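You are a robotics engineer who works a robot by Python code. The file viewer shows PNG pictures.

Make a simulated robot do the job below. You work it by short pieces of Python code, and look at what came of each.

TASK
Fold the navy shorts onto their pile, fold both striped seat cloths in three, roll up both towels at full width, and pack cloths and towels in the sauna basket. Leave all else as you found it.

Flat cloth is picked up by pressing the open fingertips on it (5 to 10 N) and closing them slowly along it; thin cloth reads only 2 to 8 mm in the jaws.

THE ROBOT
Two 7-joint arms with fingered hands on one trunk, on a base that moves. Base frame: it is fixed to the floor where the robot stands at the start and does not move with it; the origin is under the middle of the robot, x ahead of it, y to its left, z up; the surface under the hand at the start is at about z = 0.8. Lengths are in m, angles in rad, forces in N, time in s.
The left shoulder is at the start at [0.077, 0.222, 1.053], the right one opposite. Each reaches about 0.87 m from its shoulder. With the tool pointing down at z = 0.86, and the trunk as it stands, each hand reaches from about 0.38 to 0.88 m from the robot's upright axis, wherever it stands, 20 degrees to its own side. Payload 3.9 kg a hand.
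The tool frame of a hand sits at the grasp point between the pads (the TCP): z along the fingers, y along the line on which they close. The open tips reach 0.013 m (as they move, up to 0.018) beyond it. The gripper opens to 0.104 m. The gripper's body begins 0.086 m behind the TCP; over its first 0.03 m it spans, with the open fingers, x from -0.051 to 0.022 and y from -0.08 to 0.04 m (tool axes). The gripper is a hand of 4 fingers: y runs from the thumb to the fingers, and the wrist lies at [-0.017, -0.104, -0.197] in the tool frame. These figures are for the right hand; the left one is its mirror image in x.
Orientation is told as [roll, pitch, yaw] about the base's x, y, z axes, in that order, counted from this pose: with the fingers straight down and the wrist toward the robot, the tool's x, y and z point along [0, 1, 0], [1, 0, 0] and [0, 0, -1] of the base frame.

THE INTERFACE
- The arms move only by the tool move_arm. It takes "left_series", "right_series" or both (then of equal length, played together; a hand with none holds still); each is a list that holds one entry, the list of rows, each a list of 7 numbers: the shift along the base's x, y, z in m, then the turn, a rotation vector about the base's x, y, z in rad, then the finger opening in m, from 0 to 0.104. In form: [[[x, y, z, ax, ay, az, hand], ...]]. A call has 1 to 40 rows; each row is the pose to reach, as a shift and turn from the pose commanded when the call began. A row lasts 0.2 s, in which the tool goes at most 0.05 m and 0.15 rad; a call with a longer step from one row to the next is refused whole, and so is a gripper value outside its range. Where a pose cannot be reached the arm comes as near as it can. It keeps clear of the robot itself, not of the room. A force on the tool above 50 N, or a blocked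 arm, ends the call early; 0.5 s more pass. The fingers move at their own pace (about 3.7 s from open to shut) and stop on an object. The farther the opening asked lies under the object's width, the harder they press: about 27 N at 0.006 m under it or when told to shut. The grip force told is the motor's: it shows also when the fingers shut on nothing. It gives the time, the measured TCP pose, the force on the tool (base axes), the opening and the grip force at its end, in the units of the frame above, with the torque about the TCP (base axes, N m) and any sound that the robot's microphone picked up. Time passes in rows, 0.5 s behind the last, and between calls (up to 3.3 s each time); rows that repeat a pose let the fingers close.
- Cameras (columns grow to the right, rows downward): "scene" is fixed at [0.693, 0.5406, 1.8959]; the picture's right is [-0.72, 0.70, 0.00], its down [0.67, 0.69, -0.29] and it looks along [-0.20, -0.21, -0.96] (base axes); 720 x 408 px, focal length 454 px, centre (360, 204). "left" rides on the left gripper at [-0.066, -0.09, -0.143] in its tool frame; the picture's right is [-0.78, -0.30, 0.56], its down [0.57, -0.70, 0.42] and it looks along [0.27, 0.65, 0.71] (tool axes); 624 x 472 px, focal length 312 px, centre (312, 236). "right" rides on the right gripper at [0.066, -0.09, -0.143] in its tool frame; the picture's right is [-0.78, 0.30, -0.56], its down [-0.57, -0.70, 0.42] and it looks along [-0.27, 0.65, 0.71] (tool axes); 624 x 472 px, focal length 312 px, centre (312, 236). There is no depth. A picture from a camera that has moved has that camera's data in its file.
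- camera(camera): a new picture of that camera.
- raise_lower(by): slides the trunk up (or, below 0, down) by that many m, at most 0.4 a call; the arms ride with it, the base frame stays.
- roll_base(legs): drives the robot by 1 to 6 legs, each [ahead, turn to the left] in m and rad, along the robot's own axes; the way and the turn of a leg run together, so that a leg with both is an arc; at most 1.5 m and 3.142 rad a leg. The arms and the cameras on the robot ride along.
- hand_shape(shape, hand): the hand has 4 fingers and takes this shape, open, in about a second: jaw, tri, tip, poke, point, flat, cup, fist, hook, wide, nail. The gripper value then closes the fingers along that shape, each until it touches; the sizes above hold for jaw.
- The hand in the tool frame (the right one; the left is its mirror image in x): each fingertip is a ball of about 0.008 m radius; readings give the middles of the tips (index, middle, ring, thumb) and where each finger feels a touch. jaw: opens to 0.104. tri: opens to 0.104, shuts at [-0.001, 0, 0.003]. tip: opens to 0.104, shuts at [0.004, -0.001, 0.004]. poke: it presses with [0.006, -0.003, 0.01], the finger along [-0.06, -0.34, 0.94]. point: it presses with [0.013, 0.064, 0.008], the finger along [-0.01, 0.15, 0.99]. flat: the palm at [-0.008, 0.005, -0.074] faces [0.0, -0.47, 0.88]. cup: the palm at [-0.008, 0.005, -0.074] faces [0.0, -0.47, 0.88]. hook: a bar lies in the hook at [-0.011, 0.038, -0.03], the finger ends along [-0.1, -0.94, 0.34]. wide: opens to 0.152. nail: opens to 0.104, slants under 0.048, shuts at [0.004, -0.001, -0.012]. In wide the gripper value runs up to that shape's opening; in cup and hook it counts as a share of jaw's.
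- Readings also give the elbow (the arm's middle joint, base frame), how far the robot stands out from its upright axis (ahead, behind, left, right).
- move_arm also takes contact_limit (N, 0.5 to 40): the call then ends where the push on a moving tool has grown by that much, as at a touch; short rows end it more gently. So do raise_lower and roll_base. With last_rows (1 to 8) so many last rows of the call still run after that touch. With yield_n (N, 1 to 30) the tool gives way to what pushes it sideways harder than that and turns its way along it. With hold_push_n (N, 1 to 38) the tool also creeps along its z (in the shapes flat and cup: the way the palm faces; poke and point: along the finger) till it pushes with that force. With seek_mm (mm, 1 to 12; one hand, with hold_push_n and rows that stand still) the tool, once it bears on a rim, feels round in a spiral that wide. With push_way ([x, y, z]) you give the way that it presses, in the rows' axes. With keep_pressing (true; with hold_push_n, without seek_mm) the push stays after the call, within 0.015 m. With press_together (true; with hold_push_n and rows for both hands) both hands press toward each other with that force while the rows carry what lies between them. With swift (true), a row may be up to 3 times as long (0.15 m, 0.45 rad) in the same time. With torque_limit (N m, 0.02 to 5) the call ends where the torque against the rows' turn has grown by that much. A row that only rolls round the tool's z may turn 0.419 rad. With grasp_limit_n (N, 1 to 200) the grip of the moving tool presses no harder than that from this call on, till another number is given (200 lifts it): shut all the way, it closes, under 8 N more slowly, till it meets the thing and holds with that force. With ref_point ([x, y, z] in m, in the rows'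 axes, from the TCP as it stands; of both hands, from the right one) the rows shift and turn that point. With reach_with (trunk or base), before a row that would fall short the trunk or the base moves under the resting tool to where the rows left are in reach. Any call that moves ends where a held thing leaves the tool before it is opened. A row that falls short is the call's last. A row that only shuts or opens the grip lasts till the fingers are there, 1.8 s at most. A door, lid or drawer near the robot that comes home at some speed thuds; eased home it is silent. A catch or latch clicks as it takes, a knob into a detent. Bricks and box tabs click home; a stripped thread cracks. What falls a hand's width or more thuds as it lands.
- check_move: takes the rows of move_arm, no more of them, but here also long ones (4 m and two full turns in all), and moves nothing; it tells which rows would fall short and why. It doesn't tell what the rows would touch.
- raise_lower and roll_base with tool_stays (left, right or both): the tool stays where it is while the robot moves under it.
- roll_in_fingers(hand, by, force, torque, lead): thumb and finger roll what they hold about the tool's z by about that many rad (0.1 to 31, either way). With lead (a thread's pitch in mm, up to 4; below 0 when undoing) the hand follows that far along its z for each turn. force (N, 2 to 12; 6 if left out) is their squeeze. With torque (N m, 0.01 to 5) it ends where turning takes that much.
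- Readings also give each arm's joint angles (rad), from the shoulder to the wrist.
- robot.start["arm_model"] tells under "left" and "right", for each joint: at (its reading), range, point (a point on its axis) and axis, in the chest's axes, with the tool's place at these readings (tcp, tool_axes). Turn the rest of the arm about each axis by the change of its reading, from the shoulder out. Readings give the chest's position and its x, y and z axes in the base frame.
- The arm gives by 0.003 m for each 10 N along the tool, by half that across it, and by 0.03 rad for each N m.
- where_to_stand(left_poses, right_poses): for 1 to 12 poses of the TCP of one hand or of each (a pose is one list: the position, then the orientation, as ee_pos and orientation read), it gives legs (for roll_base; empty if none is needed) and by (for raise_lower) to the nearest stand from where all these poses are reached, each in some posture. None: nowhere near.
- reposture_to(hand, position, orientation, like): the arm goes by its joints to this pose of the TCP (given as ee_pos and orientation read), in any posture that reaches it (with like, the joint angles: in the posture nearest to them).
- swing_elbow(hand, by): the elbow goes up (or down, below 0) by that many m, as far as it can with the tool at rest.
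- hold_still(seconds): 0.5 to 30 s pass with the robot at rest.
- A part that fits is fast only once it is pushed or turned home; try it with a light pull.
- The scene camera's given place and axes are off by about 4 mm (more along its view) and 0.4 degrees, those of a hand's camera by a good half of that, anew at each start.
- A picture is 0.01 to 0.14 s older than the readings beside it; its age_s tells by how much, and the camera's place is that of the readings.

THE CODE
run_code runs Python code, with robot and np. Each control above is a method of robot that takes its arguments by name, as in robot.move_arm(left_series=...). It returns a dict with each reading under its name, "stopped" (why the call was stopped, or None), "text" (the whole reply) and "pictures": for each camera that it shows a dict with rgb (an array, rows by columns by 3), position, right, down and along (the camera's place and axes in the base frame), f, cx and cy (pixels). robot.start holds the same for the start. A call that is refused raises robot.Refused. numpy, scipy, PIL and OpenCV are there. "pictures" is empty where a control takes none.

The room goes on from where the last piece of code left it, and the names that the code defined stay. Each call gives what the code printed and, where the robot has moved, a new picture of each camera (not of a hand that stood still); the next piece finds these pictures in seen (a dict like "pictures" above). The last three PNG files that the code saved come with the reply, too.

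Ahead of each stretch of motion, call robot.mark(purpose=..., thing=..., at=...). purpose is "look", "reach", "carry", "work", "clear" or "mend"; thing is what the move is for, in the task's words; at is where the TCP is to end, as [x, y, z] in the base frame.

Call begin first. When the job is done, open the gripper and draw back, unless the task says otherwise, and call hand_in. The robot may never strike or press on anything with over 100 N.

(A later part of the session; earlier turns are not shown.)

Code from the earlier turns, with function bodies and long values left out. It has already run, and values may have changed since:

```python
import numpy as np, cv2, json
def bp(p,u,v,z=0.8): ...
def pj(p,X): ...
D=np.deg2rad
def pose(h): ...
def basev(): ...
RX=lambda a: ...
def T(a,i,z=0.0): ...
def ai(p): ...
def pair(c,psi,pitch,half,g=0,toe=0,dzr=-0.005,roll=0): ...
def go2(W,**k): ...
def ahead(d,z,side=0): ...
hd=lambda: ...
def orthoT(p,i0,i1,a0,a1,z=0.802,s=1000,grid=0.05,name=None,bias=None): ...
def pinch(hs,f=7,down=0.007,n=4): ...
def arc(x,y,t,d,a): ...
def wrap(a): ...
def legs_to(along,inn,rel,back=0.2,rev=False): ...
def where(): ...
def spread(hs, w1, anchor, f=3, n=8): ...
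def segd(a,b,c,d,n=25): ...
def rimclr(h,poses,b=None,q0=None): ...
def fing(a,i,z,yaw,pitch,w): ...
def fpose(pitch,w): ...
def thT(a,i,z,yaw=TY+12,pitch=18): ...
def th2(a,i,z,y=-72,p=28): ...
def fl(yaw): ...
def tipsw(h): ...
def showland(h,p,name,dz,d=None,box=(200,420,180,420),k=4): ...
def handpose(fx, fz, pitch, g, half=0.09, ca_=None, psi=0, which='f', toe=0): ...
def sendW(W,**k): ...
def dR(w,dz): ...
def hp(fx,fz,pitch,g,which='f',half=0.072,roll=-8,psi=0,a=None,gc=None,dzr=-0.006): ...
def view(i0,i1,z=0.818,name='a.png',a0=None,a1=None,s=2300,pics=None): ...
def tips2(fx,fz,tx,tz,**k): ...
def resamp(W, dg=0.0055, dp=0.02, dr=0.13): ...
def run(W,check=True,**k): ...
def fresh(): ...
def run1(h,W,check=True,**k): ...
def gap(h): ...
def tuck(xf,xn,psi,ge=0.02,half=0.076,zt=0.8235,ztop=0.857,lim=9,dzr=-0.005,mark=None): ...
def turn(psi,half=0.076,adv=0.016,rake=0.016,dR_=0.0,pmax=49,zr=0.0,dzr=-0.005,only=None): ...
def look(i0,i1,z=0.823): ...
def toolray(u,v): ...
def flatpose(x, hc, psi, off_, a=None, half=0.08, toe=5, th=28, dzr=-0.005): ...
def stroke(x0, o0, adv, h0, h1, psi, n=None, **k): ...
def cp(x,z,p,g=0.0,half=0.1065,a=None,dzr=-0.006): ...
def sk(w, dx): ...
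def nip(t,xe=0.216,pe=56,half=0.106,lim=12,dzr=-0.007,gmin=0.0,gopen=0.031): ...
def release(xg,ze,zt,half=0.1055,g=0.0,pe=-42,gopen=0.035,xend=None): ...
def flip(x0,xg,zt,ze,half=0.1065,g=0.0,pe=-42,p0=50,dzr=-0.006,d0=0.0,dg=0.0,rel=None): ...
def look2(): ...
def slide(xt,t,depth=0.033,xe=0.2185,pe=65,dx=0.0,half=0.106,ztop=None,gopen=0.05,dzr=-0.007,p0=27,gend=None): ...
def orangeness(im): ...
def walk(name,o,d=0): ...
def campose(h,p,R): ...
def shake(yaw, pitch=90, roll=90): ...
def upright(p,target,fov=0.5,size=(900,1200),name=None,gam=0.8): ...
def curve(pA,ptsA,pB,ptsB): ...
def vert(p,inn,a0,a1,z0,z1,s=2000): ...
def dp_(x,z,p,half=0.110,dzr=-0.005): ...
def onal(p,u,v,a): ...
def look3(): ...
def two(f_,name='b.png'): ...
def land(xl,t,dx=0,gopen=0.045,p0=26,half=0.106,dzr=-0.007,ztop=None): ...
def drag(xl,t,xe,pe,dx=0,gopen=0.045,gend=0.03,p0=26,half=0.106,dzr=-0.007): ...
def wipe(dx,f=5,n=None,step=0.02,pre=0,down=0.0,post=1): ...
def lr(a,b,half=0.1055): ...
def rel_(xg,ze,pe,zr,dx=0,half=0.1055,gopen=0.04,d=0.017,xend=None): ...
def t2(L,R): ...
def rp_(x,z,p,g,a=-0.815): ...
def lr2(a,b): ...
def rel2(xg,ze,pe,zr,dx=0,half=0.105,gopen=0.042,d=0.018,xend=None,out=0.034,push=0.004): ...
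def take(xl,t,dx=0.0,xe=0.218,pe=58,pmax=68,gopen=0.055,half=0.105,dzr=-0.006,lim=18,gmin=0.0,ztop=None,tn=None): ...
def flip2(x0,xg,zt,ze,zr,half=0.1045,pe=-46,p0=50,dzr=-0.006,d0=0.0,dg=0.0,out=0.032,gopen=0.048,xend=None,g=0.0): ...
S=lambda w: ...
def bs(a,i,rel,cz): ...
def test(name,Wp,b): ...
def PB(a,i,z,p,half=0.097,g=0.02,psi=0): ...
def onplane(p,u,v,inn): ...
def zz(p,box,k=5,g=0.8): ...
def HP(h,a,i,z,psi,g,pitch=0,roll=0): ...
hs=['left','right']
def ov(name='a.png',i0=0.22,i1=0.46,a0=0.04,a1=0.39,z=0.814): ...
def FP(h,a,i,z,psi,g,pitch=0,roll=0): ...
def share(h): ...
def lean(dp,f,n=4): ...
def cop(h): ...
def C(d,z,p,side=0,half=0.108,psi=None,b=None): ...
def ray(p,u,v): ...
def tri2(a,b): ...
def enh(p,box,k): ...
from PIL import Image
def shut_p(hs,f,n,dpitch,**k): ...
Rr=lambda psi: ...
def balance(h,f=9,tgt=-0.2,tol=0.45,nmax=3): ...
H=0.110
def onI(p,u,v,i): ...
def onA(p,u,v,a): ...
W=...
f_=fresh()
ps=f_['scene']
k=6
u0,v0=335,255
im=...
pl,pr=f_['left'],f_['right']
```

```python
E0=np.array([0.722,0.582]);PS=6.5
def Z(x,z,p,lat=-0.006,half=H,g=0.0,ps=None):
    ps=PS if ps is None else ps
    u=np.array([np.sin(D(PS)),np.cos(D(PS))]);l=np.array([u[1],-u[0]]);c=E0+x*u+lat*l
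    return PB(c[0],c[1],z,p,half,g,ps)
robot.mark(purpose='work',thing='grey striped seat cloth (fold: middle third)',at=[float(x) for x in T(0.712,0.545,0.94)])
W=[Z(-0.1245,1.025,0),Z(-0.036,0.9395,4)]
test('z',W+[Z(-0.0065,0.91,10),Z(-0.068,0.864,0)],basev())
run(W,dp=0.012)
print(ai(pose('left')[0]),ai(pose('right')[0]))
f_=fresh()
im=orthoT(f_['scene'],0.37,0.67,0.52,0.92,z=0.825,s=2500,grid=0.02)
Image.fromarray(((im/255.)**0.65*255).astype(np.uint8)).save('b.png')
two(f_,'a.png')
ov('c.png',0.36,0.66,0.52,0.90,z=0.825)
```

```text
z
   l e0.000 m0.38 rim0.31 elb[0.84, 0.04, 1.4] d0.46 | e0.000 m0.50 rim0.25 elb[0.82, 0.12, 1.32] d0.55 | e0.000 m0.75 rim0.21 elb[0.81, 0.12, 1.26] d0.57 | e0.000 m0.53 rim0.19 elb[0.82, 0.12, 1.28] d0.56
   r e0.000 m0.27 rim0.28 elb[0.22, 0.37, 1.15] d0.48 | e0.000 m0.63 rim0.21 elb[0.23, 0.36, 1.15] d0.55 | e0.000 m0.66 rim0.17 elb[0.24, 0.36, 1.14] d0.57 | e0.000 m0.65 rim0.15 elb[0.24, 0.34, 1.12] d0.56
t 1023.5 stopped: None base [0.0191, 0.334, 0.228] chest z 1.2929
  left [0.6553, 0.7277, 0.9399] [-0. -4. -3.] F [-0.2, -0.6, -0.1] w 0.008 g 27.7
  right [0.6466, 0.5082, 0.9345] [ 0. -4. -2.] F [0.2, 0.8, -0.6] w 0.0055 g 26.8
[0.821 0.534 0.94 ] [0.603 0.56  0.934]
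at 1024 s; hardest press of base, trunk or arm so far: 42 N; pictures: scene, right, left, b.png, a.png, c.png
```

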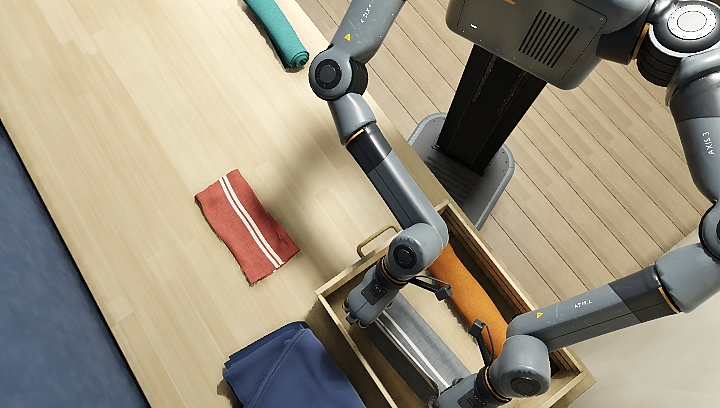

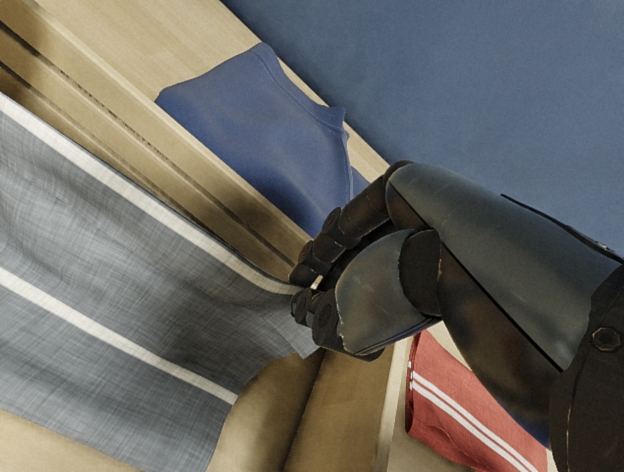

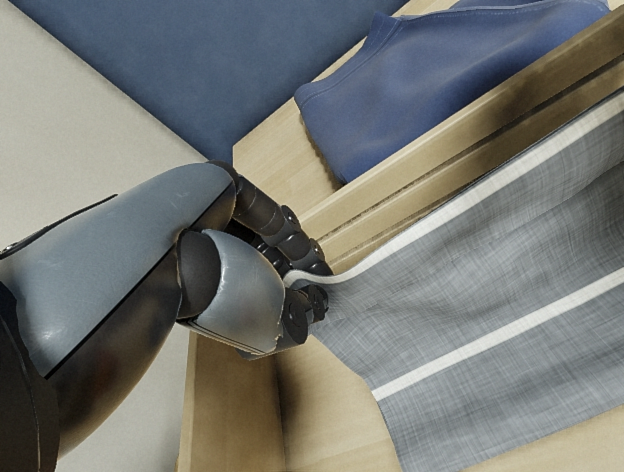

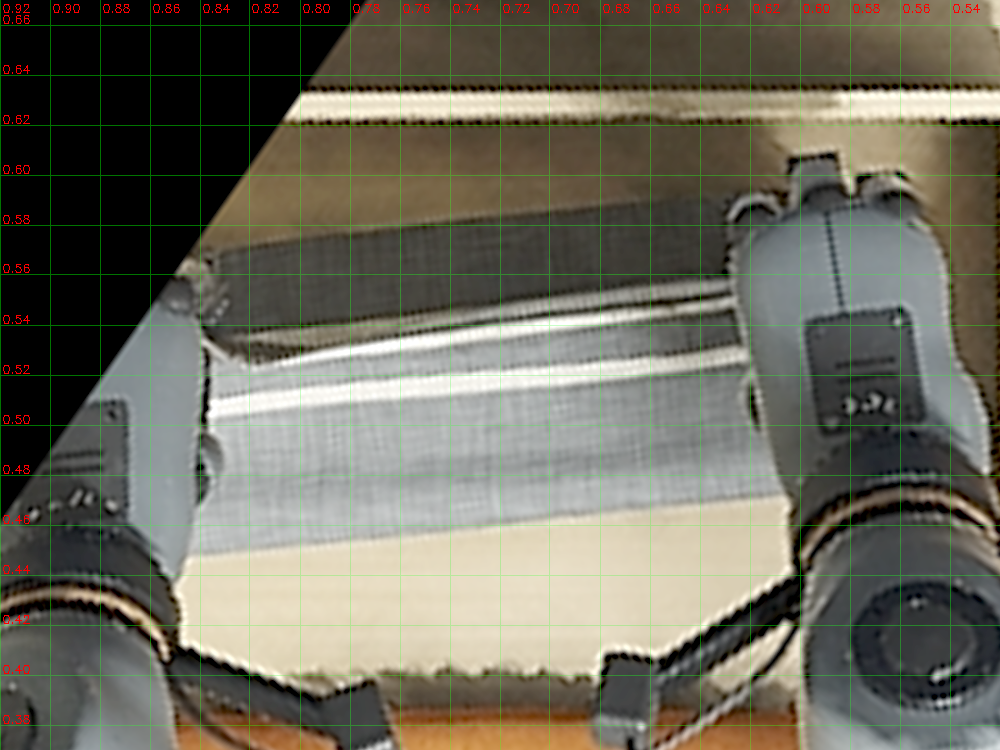

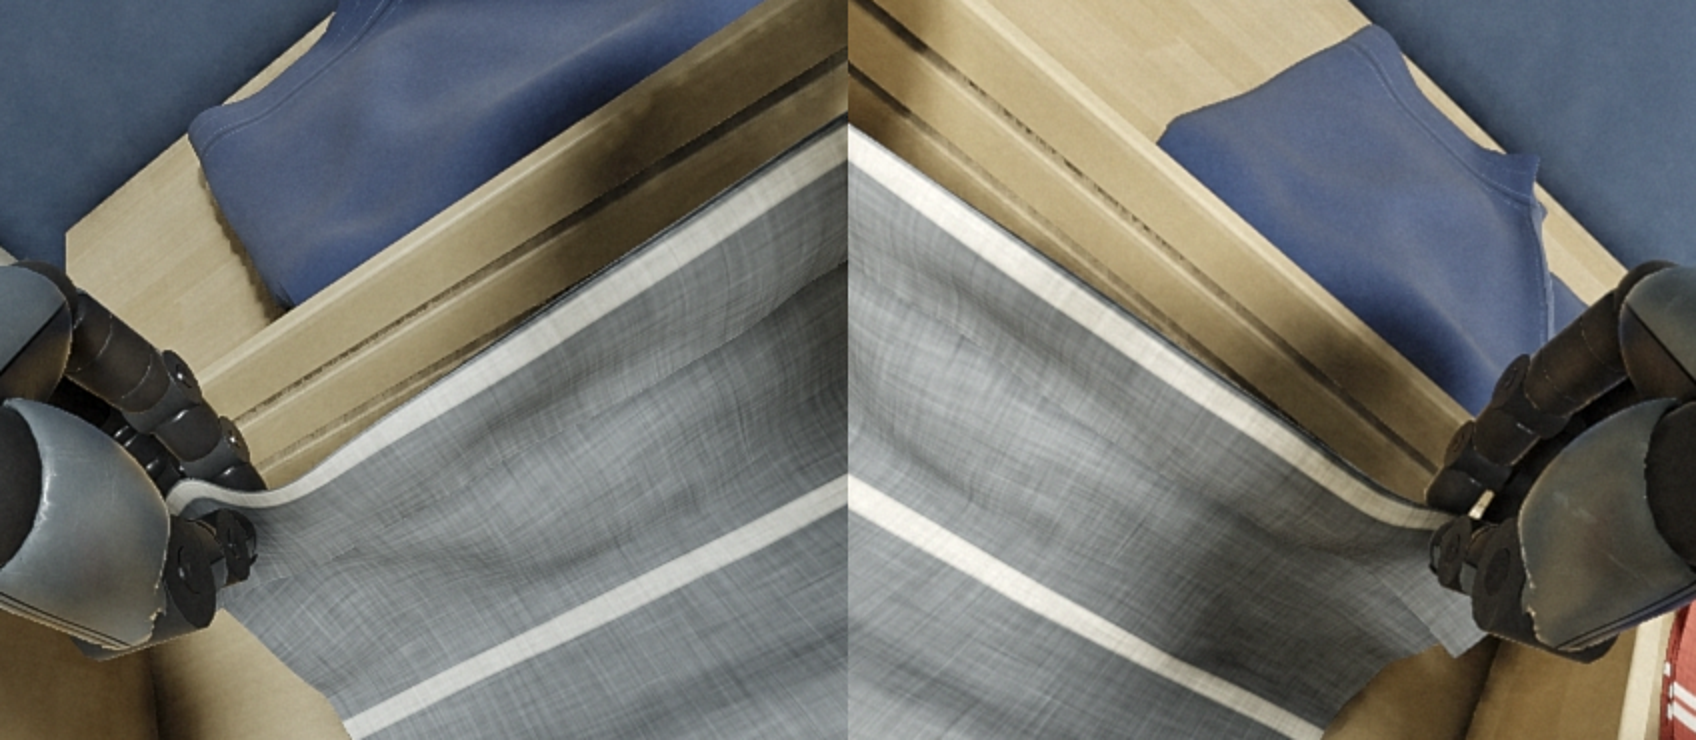

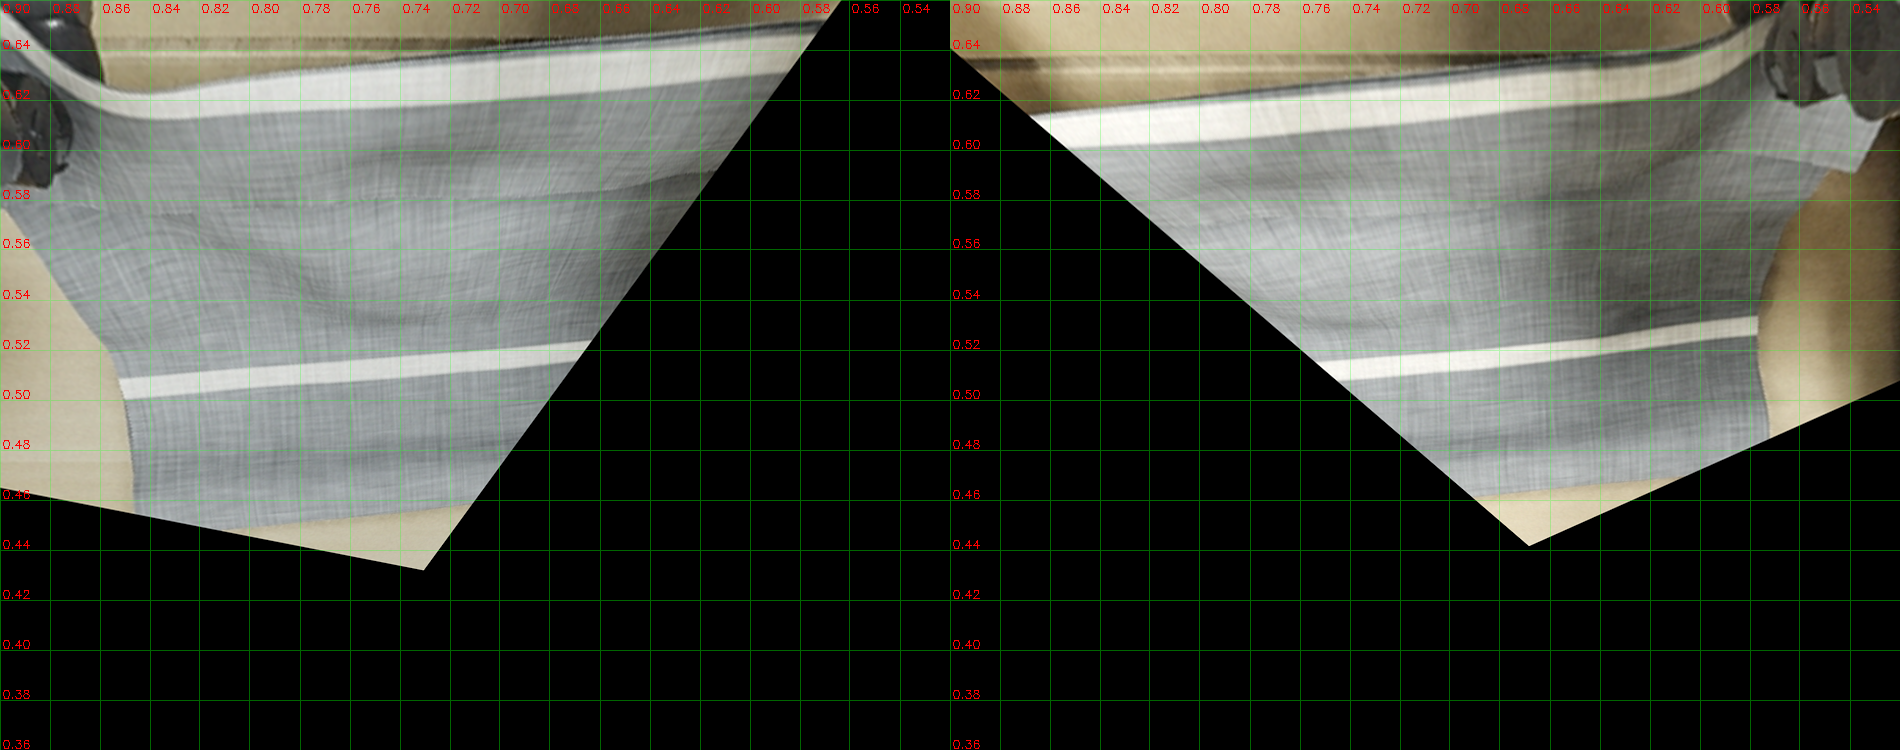

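```python
robot.mark(purpose='work',thing='grey striped seat cloth (fold: last third)',at=[float(x) for x in T(0.71,0.516,0.866)])
W=[Z(-0.008,0.909,10,ps=6),Z(-0.012,0.897,10,ps=6),Z(-0.04,0.882,4,ps=6),Z(-0.066,0.868,-3,ps=6)]
run(W,dp=0.010)
print(ai(pose('left')[0]),ai(pose('right')[0]))
f_=fresh()
im=orthoT(f_['scene'],0.37,0.67,0.52,0.92,z=0.825,s=2500,grid=0.02)
Image.fromarray(((im/255.)**0.65*255).astype(np.uint8)).save('b.png')
two(f_,'a.png')
```

```text
t 1026.9 stopped: None base [0.0191, 0.334, 0.228] chest z 1.2921
  left [0.6285, 0.7298, 0.8678] [ 0.  3. -3.] F [0.0, -0.4, 0.5] w 0.008 g 26.7
  right [0.6162, 0.5091, 0.8612] [ 0.  3. -3.] F [0.4, 0.5, -0.4] w 0.0055 g 26.7
[0.819 0.507 0.868] [0.599 0.529 0.861]
at 1028 s; hardest press of base, trunk or arm so far: 42 N; pictures: scene, right, left, b.png, a.png
```

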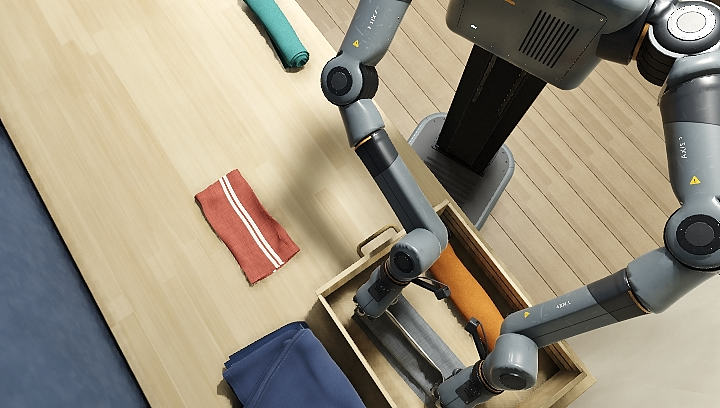

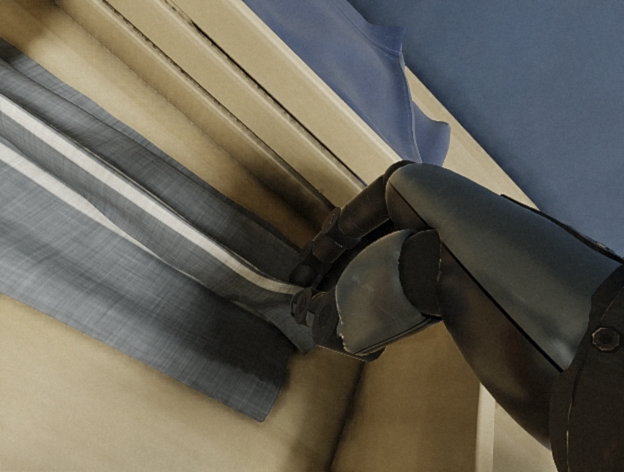

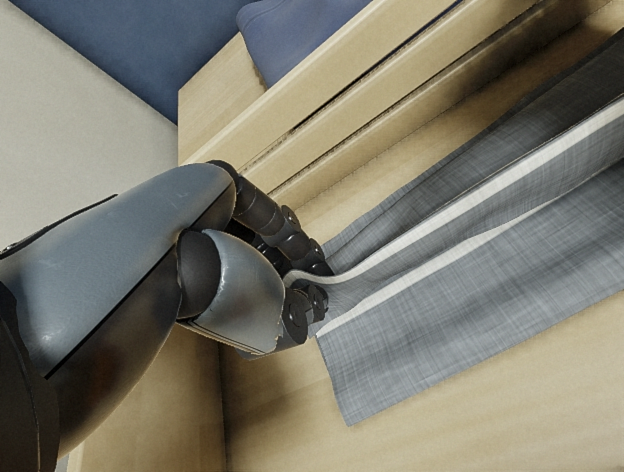

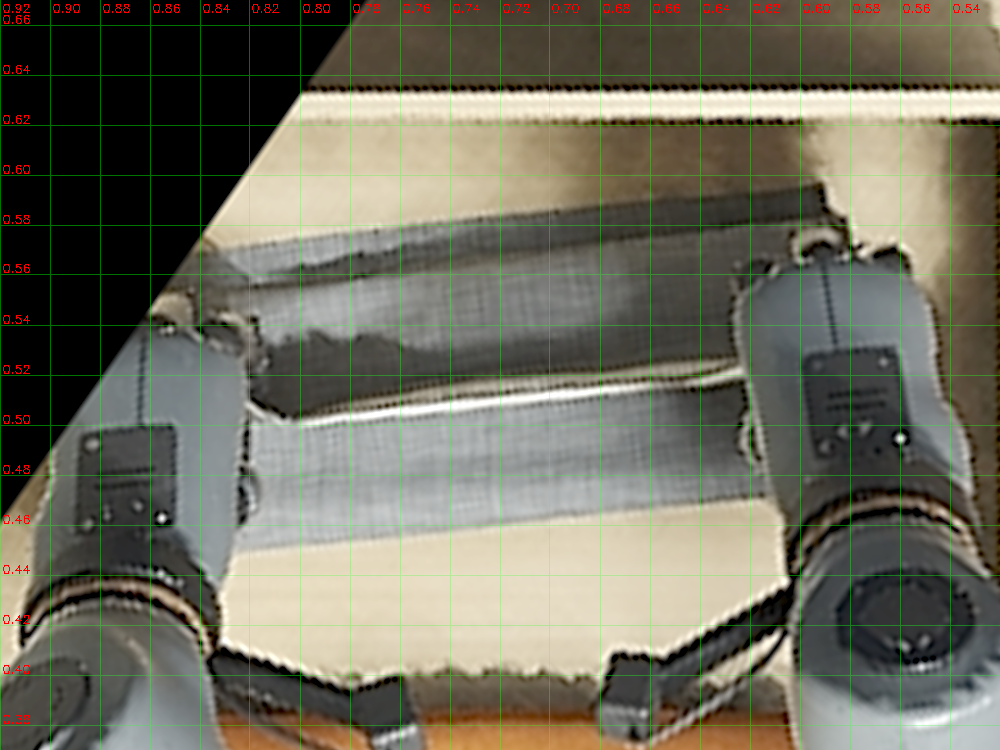

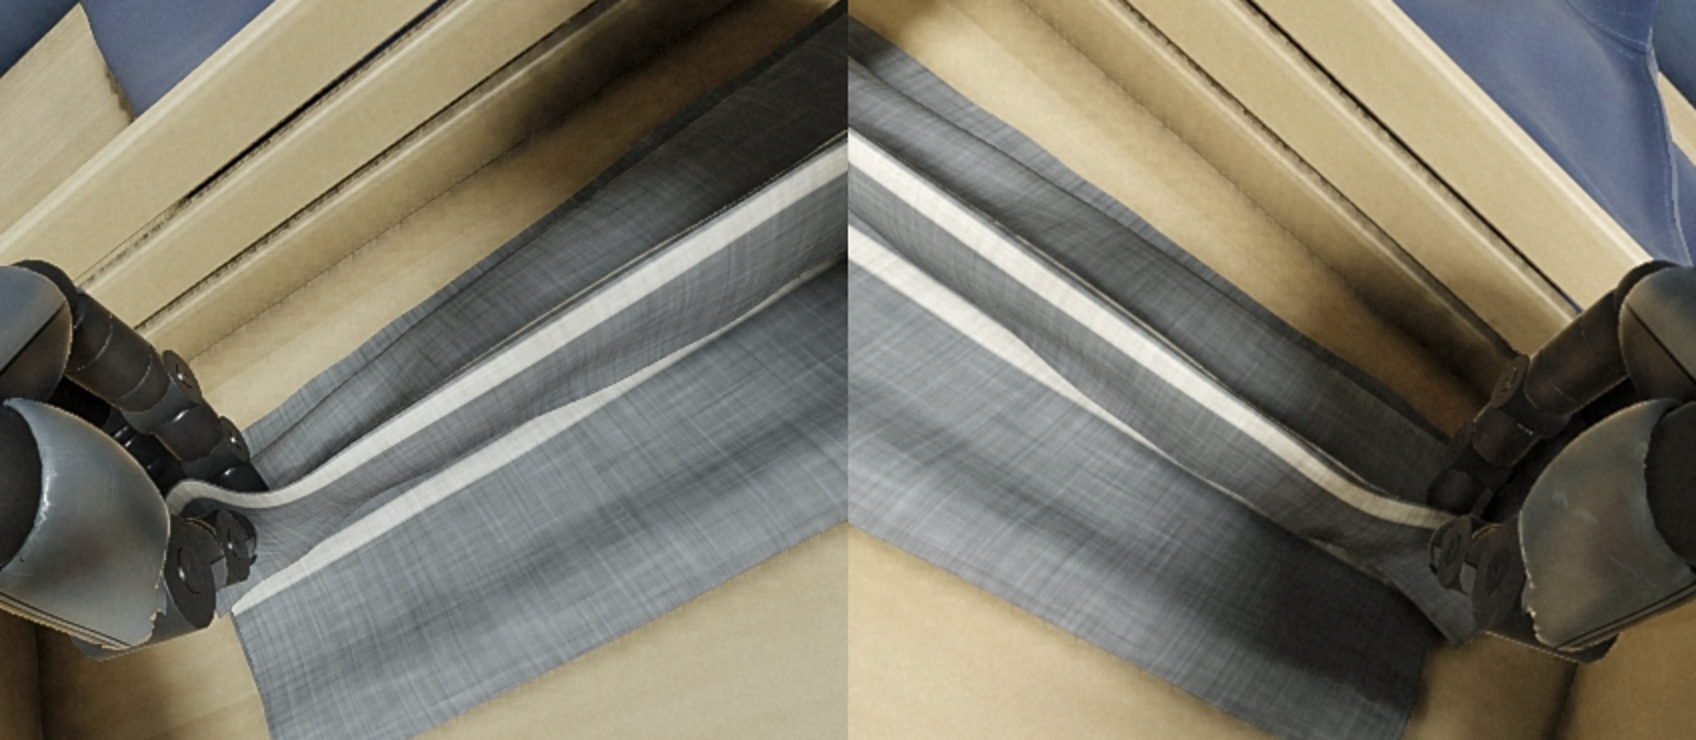

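```python
W=[Z(-0.070,0.874,-12,ps=6),Z(-0.078,0.874,-27,half=0.108,ps=6)]
test('z',W+[Z(-0.066,0.845,-25,half=0.108,ps=6)],basev())
run(W,dp=0.010,dr=0.08)
print(ai(pose('left')[0]),ai(pose('right')[0]))
f_=fresh()
im=orthoT(f_['scene'],0.37,0.67,0.52,0.92,z=0.84,s=2500,grid=0.02)
Image.fromarray(((im/255.)**0.65*255).astype(np.uint8)).save('b.png')
two(f_,'a.png')
```

```text
z
   l e0.000 m0.32 rim0.21 elb[0.77, 0.18, 1.32] d0.58 | e0.000 m0.58 rim0.22 elb[0.75, 0.2, 1.27] d0.62 | e0.000 m0.64 rim0.20 elb[0.73, 0.2, 1.24] d0.63
   r e0.000 m0.63 rim0.18 elb[0.25, 0.35, 1.13] d0.58 | e0.000 m0.55 rim0.19 elb[0.28, 0.35, 1.15] d0.61 | e0.000 m0.48 rim0.16 elb[0.3, 0.34, 1.15] d0.62
t 1033.8 stopped: None base [0.0191, 0.334, 0.228] chest z 1.291
  left [0.6145, 0.7279, 0.8736] [-0. 27. -3.] F [0.1, 0.3, 1.3] w 0.008 g 27.1
  right [0.604, 0.5124, 0.8678] [-0. 27. -3.] F [0.5, 0.4, -0.4] w 0.0053 g 27.2
[0.815 0.494 0.874] [0.6   0.517 0.868]
at 1035 s; hardest press of base, trunk or arm so far: 42 N; pictures: scene, right, left, b.png, a.png
```

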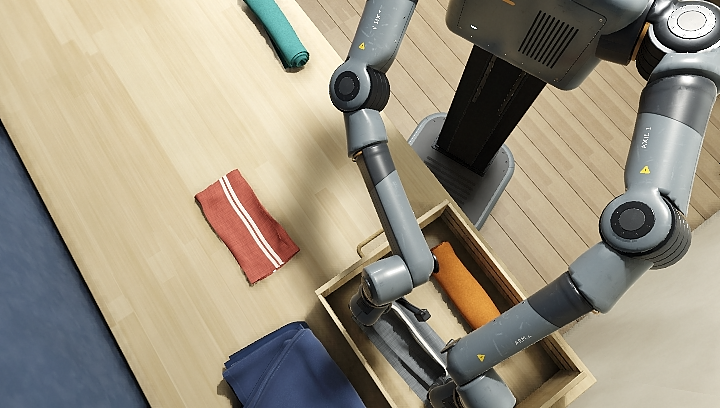

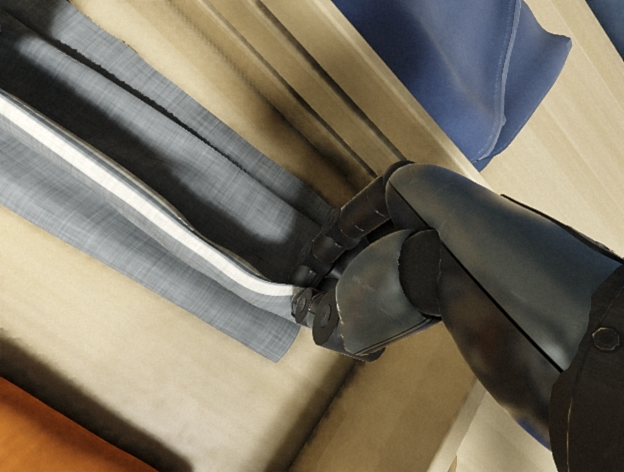

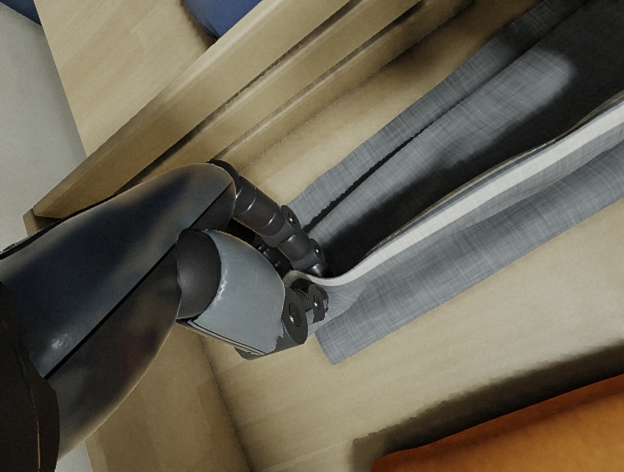

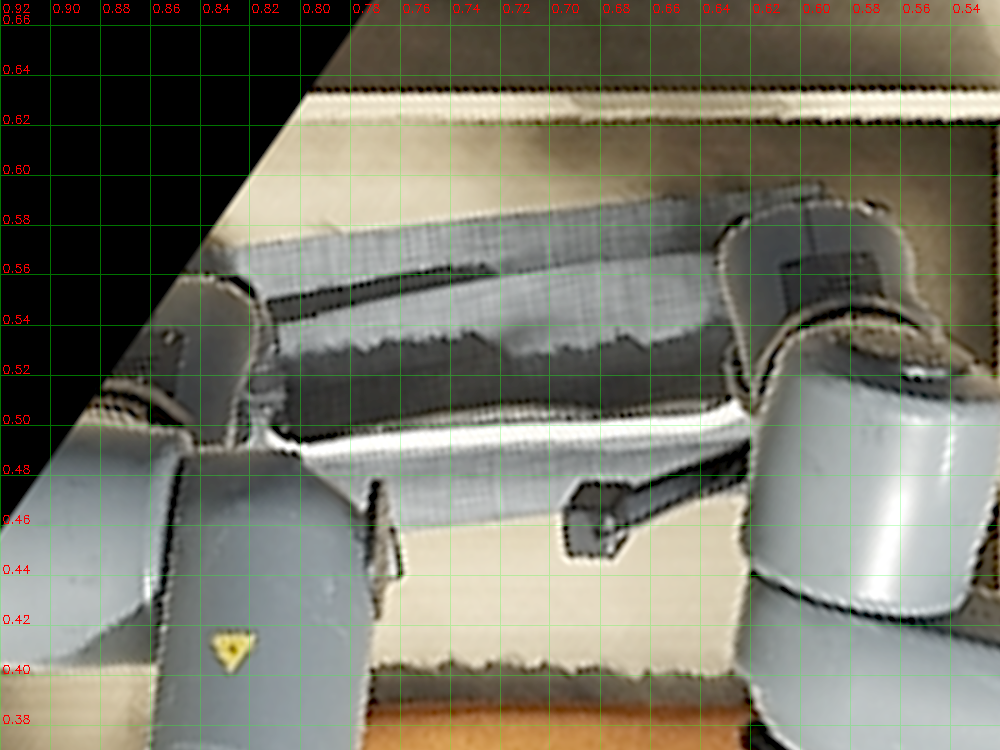

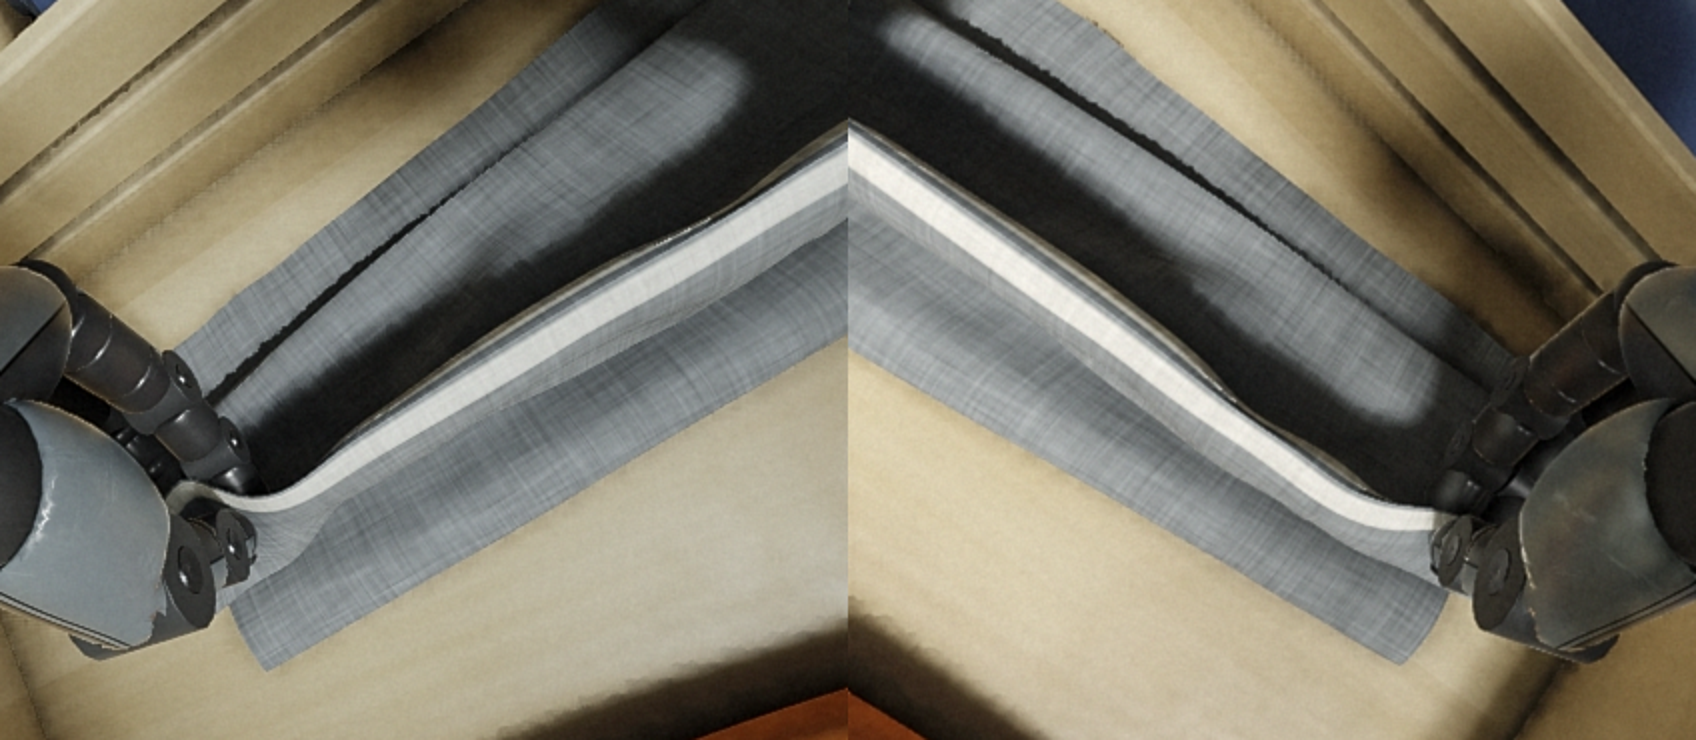

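```python
W=[Z(-0.079,0.864,-27,half=0.108,ps=6),Z(-0.061,0.853,-22,half=0.109,ps=5.5),Z(-0.058,0.843,-14,half=0.109,ps=5.5)]
run(W,dp=0.008,dr=0.06)
print(ai(pose('left')[0]),ai(pose('right')[0]))
f_=fresh()
im=orthoT(f_['scene'],0.37,0.67,0.52,0.92,z=0.83,s=2500,grid=0.02)
Image.fromarray(((im/255.)**0.65*255).astype(np.uint8)).save('b.png')
two(f_,'a.png')
```

```text
t 1036.5 stopped: None base [0.0191, 0.334, 0.228] chest z 1.2921
  left [0.6363, 0.7282, 0.8435] [-0. 14. -4.] F [0.1, 0.0, 0.8] w 0.008 g 27.4
  right [0.6229, 0.5101, 0.8373] [ 0. 14. -3.] F [-0.1, 0.7, -0.4] w 0.0053 g 27.2
[0.819 0.515 0.844] [0.601 0.536 0.837]
at 1037 s; hardest press of base, trunk or arm so far: 42 N; pictures: scene, right, left, b.png, a.png
```

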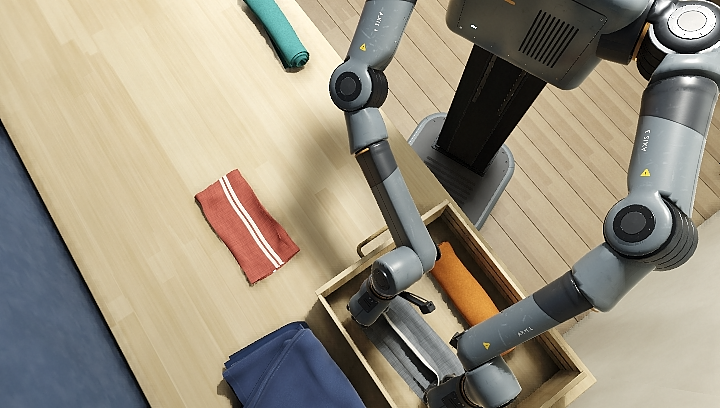

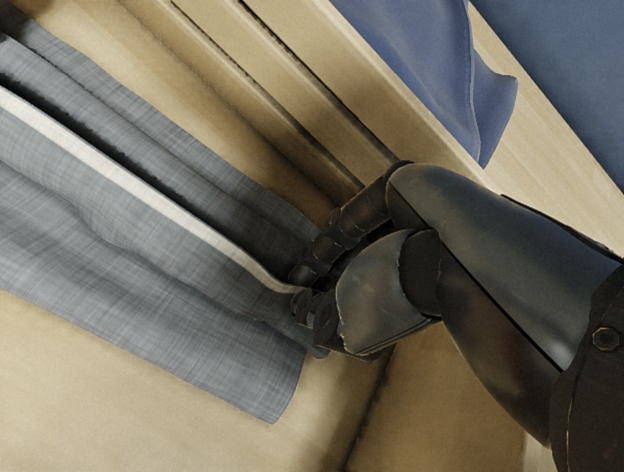

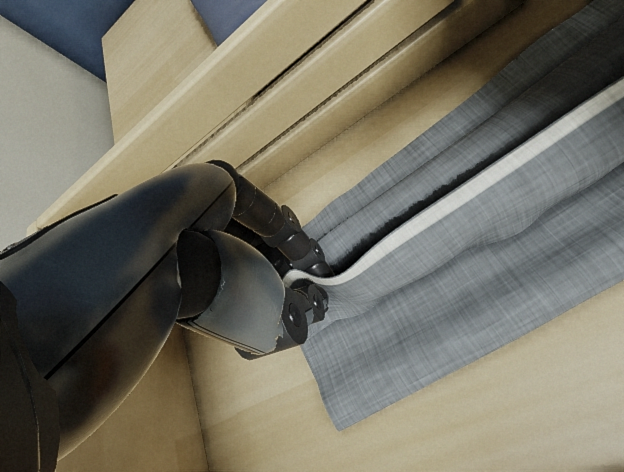

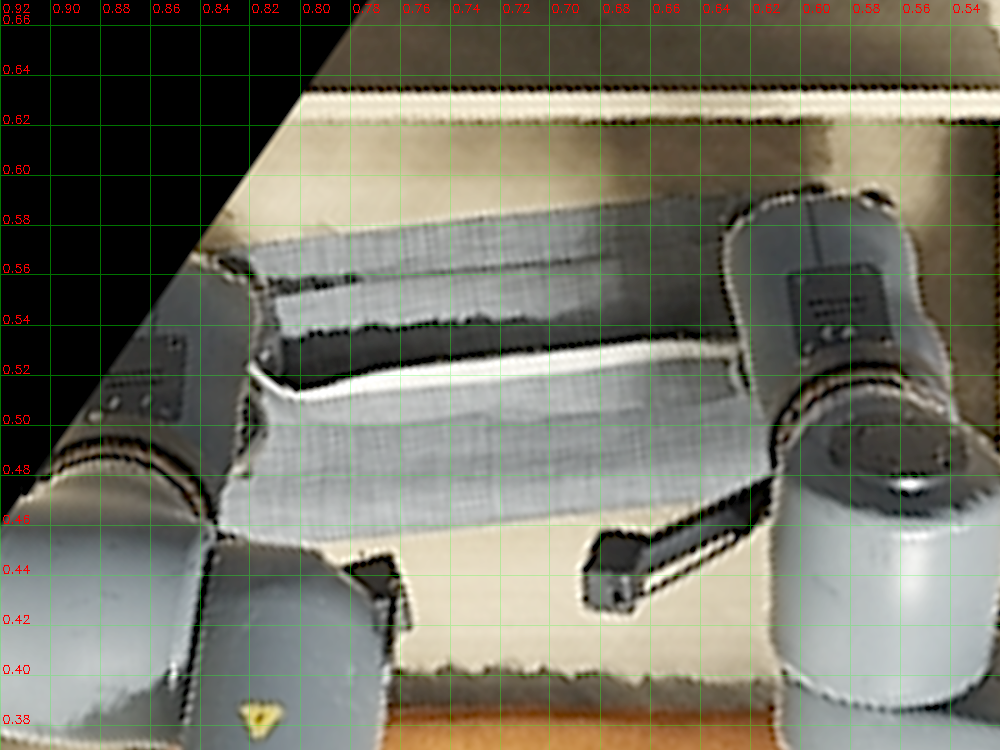

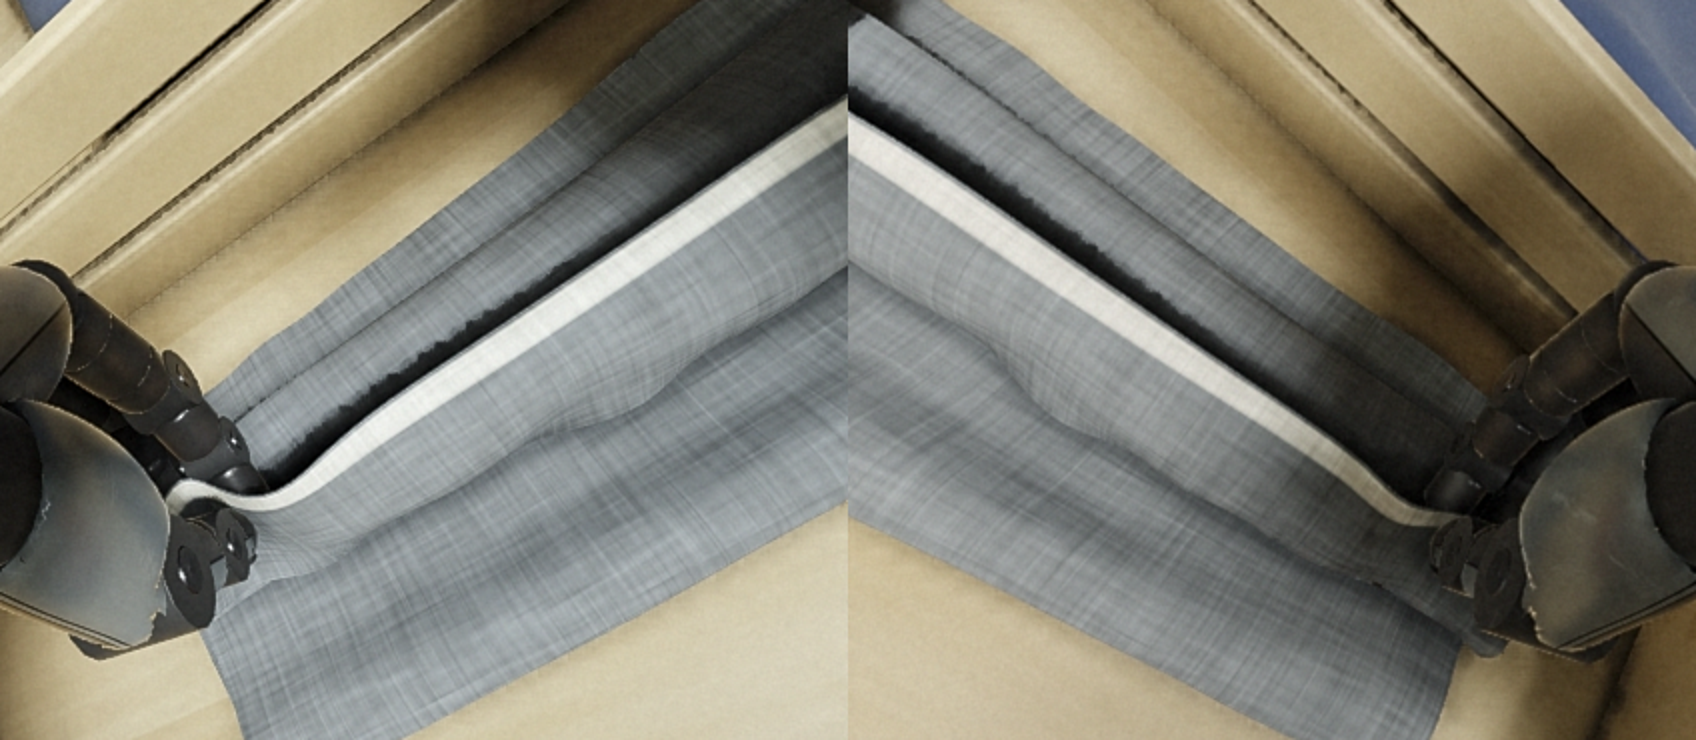

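```python
pl,pr=f_['left'],f_['right']
def Zm(p,box,k=4,g=0.8):
    o=zz(p,box,k,g);return np.array(o)
a=Zm(pl,(300,624,110,370),4);b=Zm(pr,(0,324,110,370),4)
def ce(x):
    x=x.astype(float);lo,hi=np.percentile(x,2),np.percentile(x,90);return (np.clip((x-lo)/(hi-lo),0,1)*255).astype(np.uint8)
Image.fromarray(ce(a)).save('a.png');Image.fromarray(ce(b)).save('b.png')
ov('c.png',0.44,0.60,0.56,0.87,z=0.826)
```

```text
at 1037 s; hardest press of base, trunk or arm so far: 42 N; pictures: a.png, b.png, c.png
```

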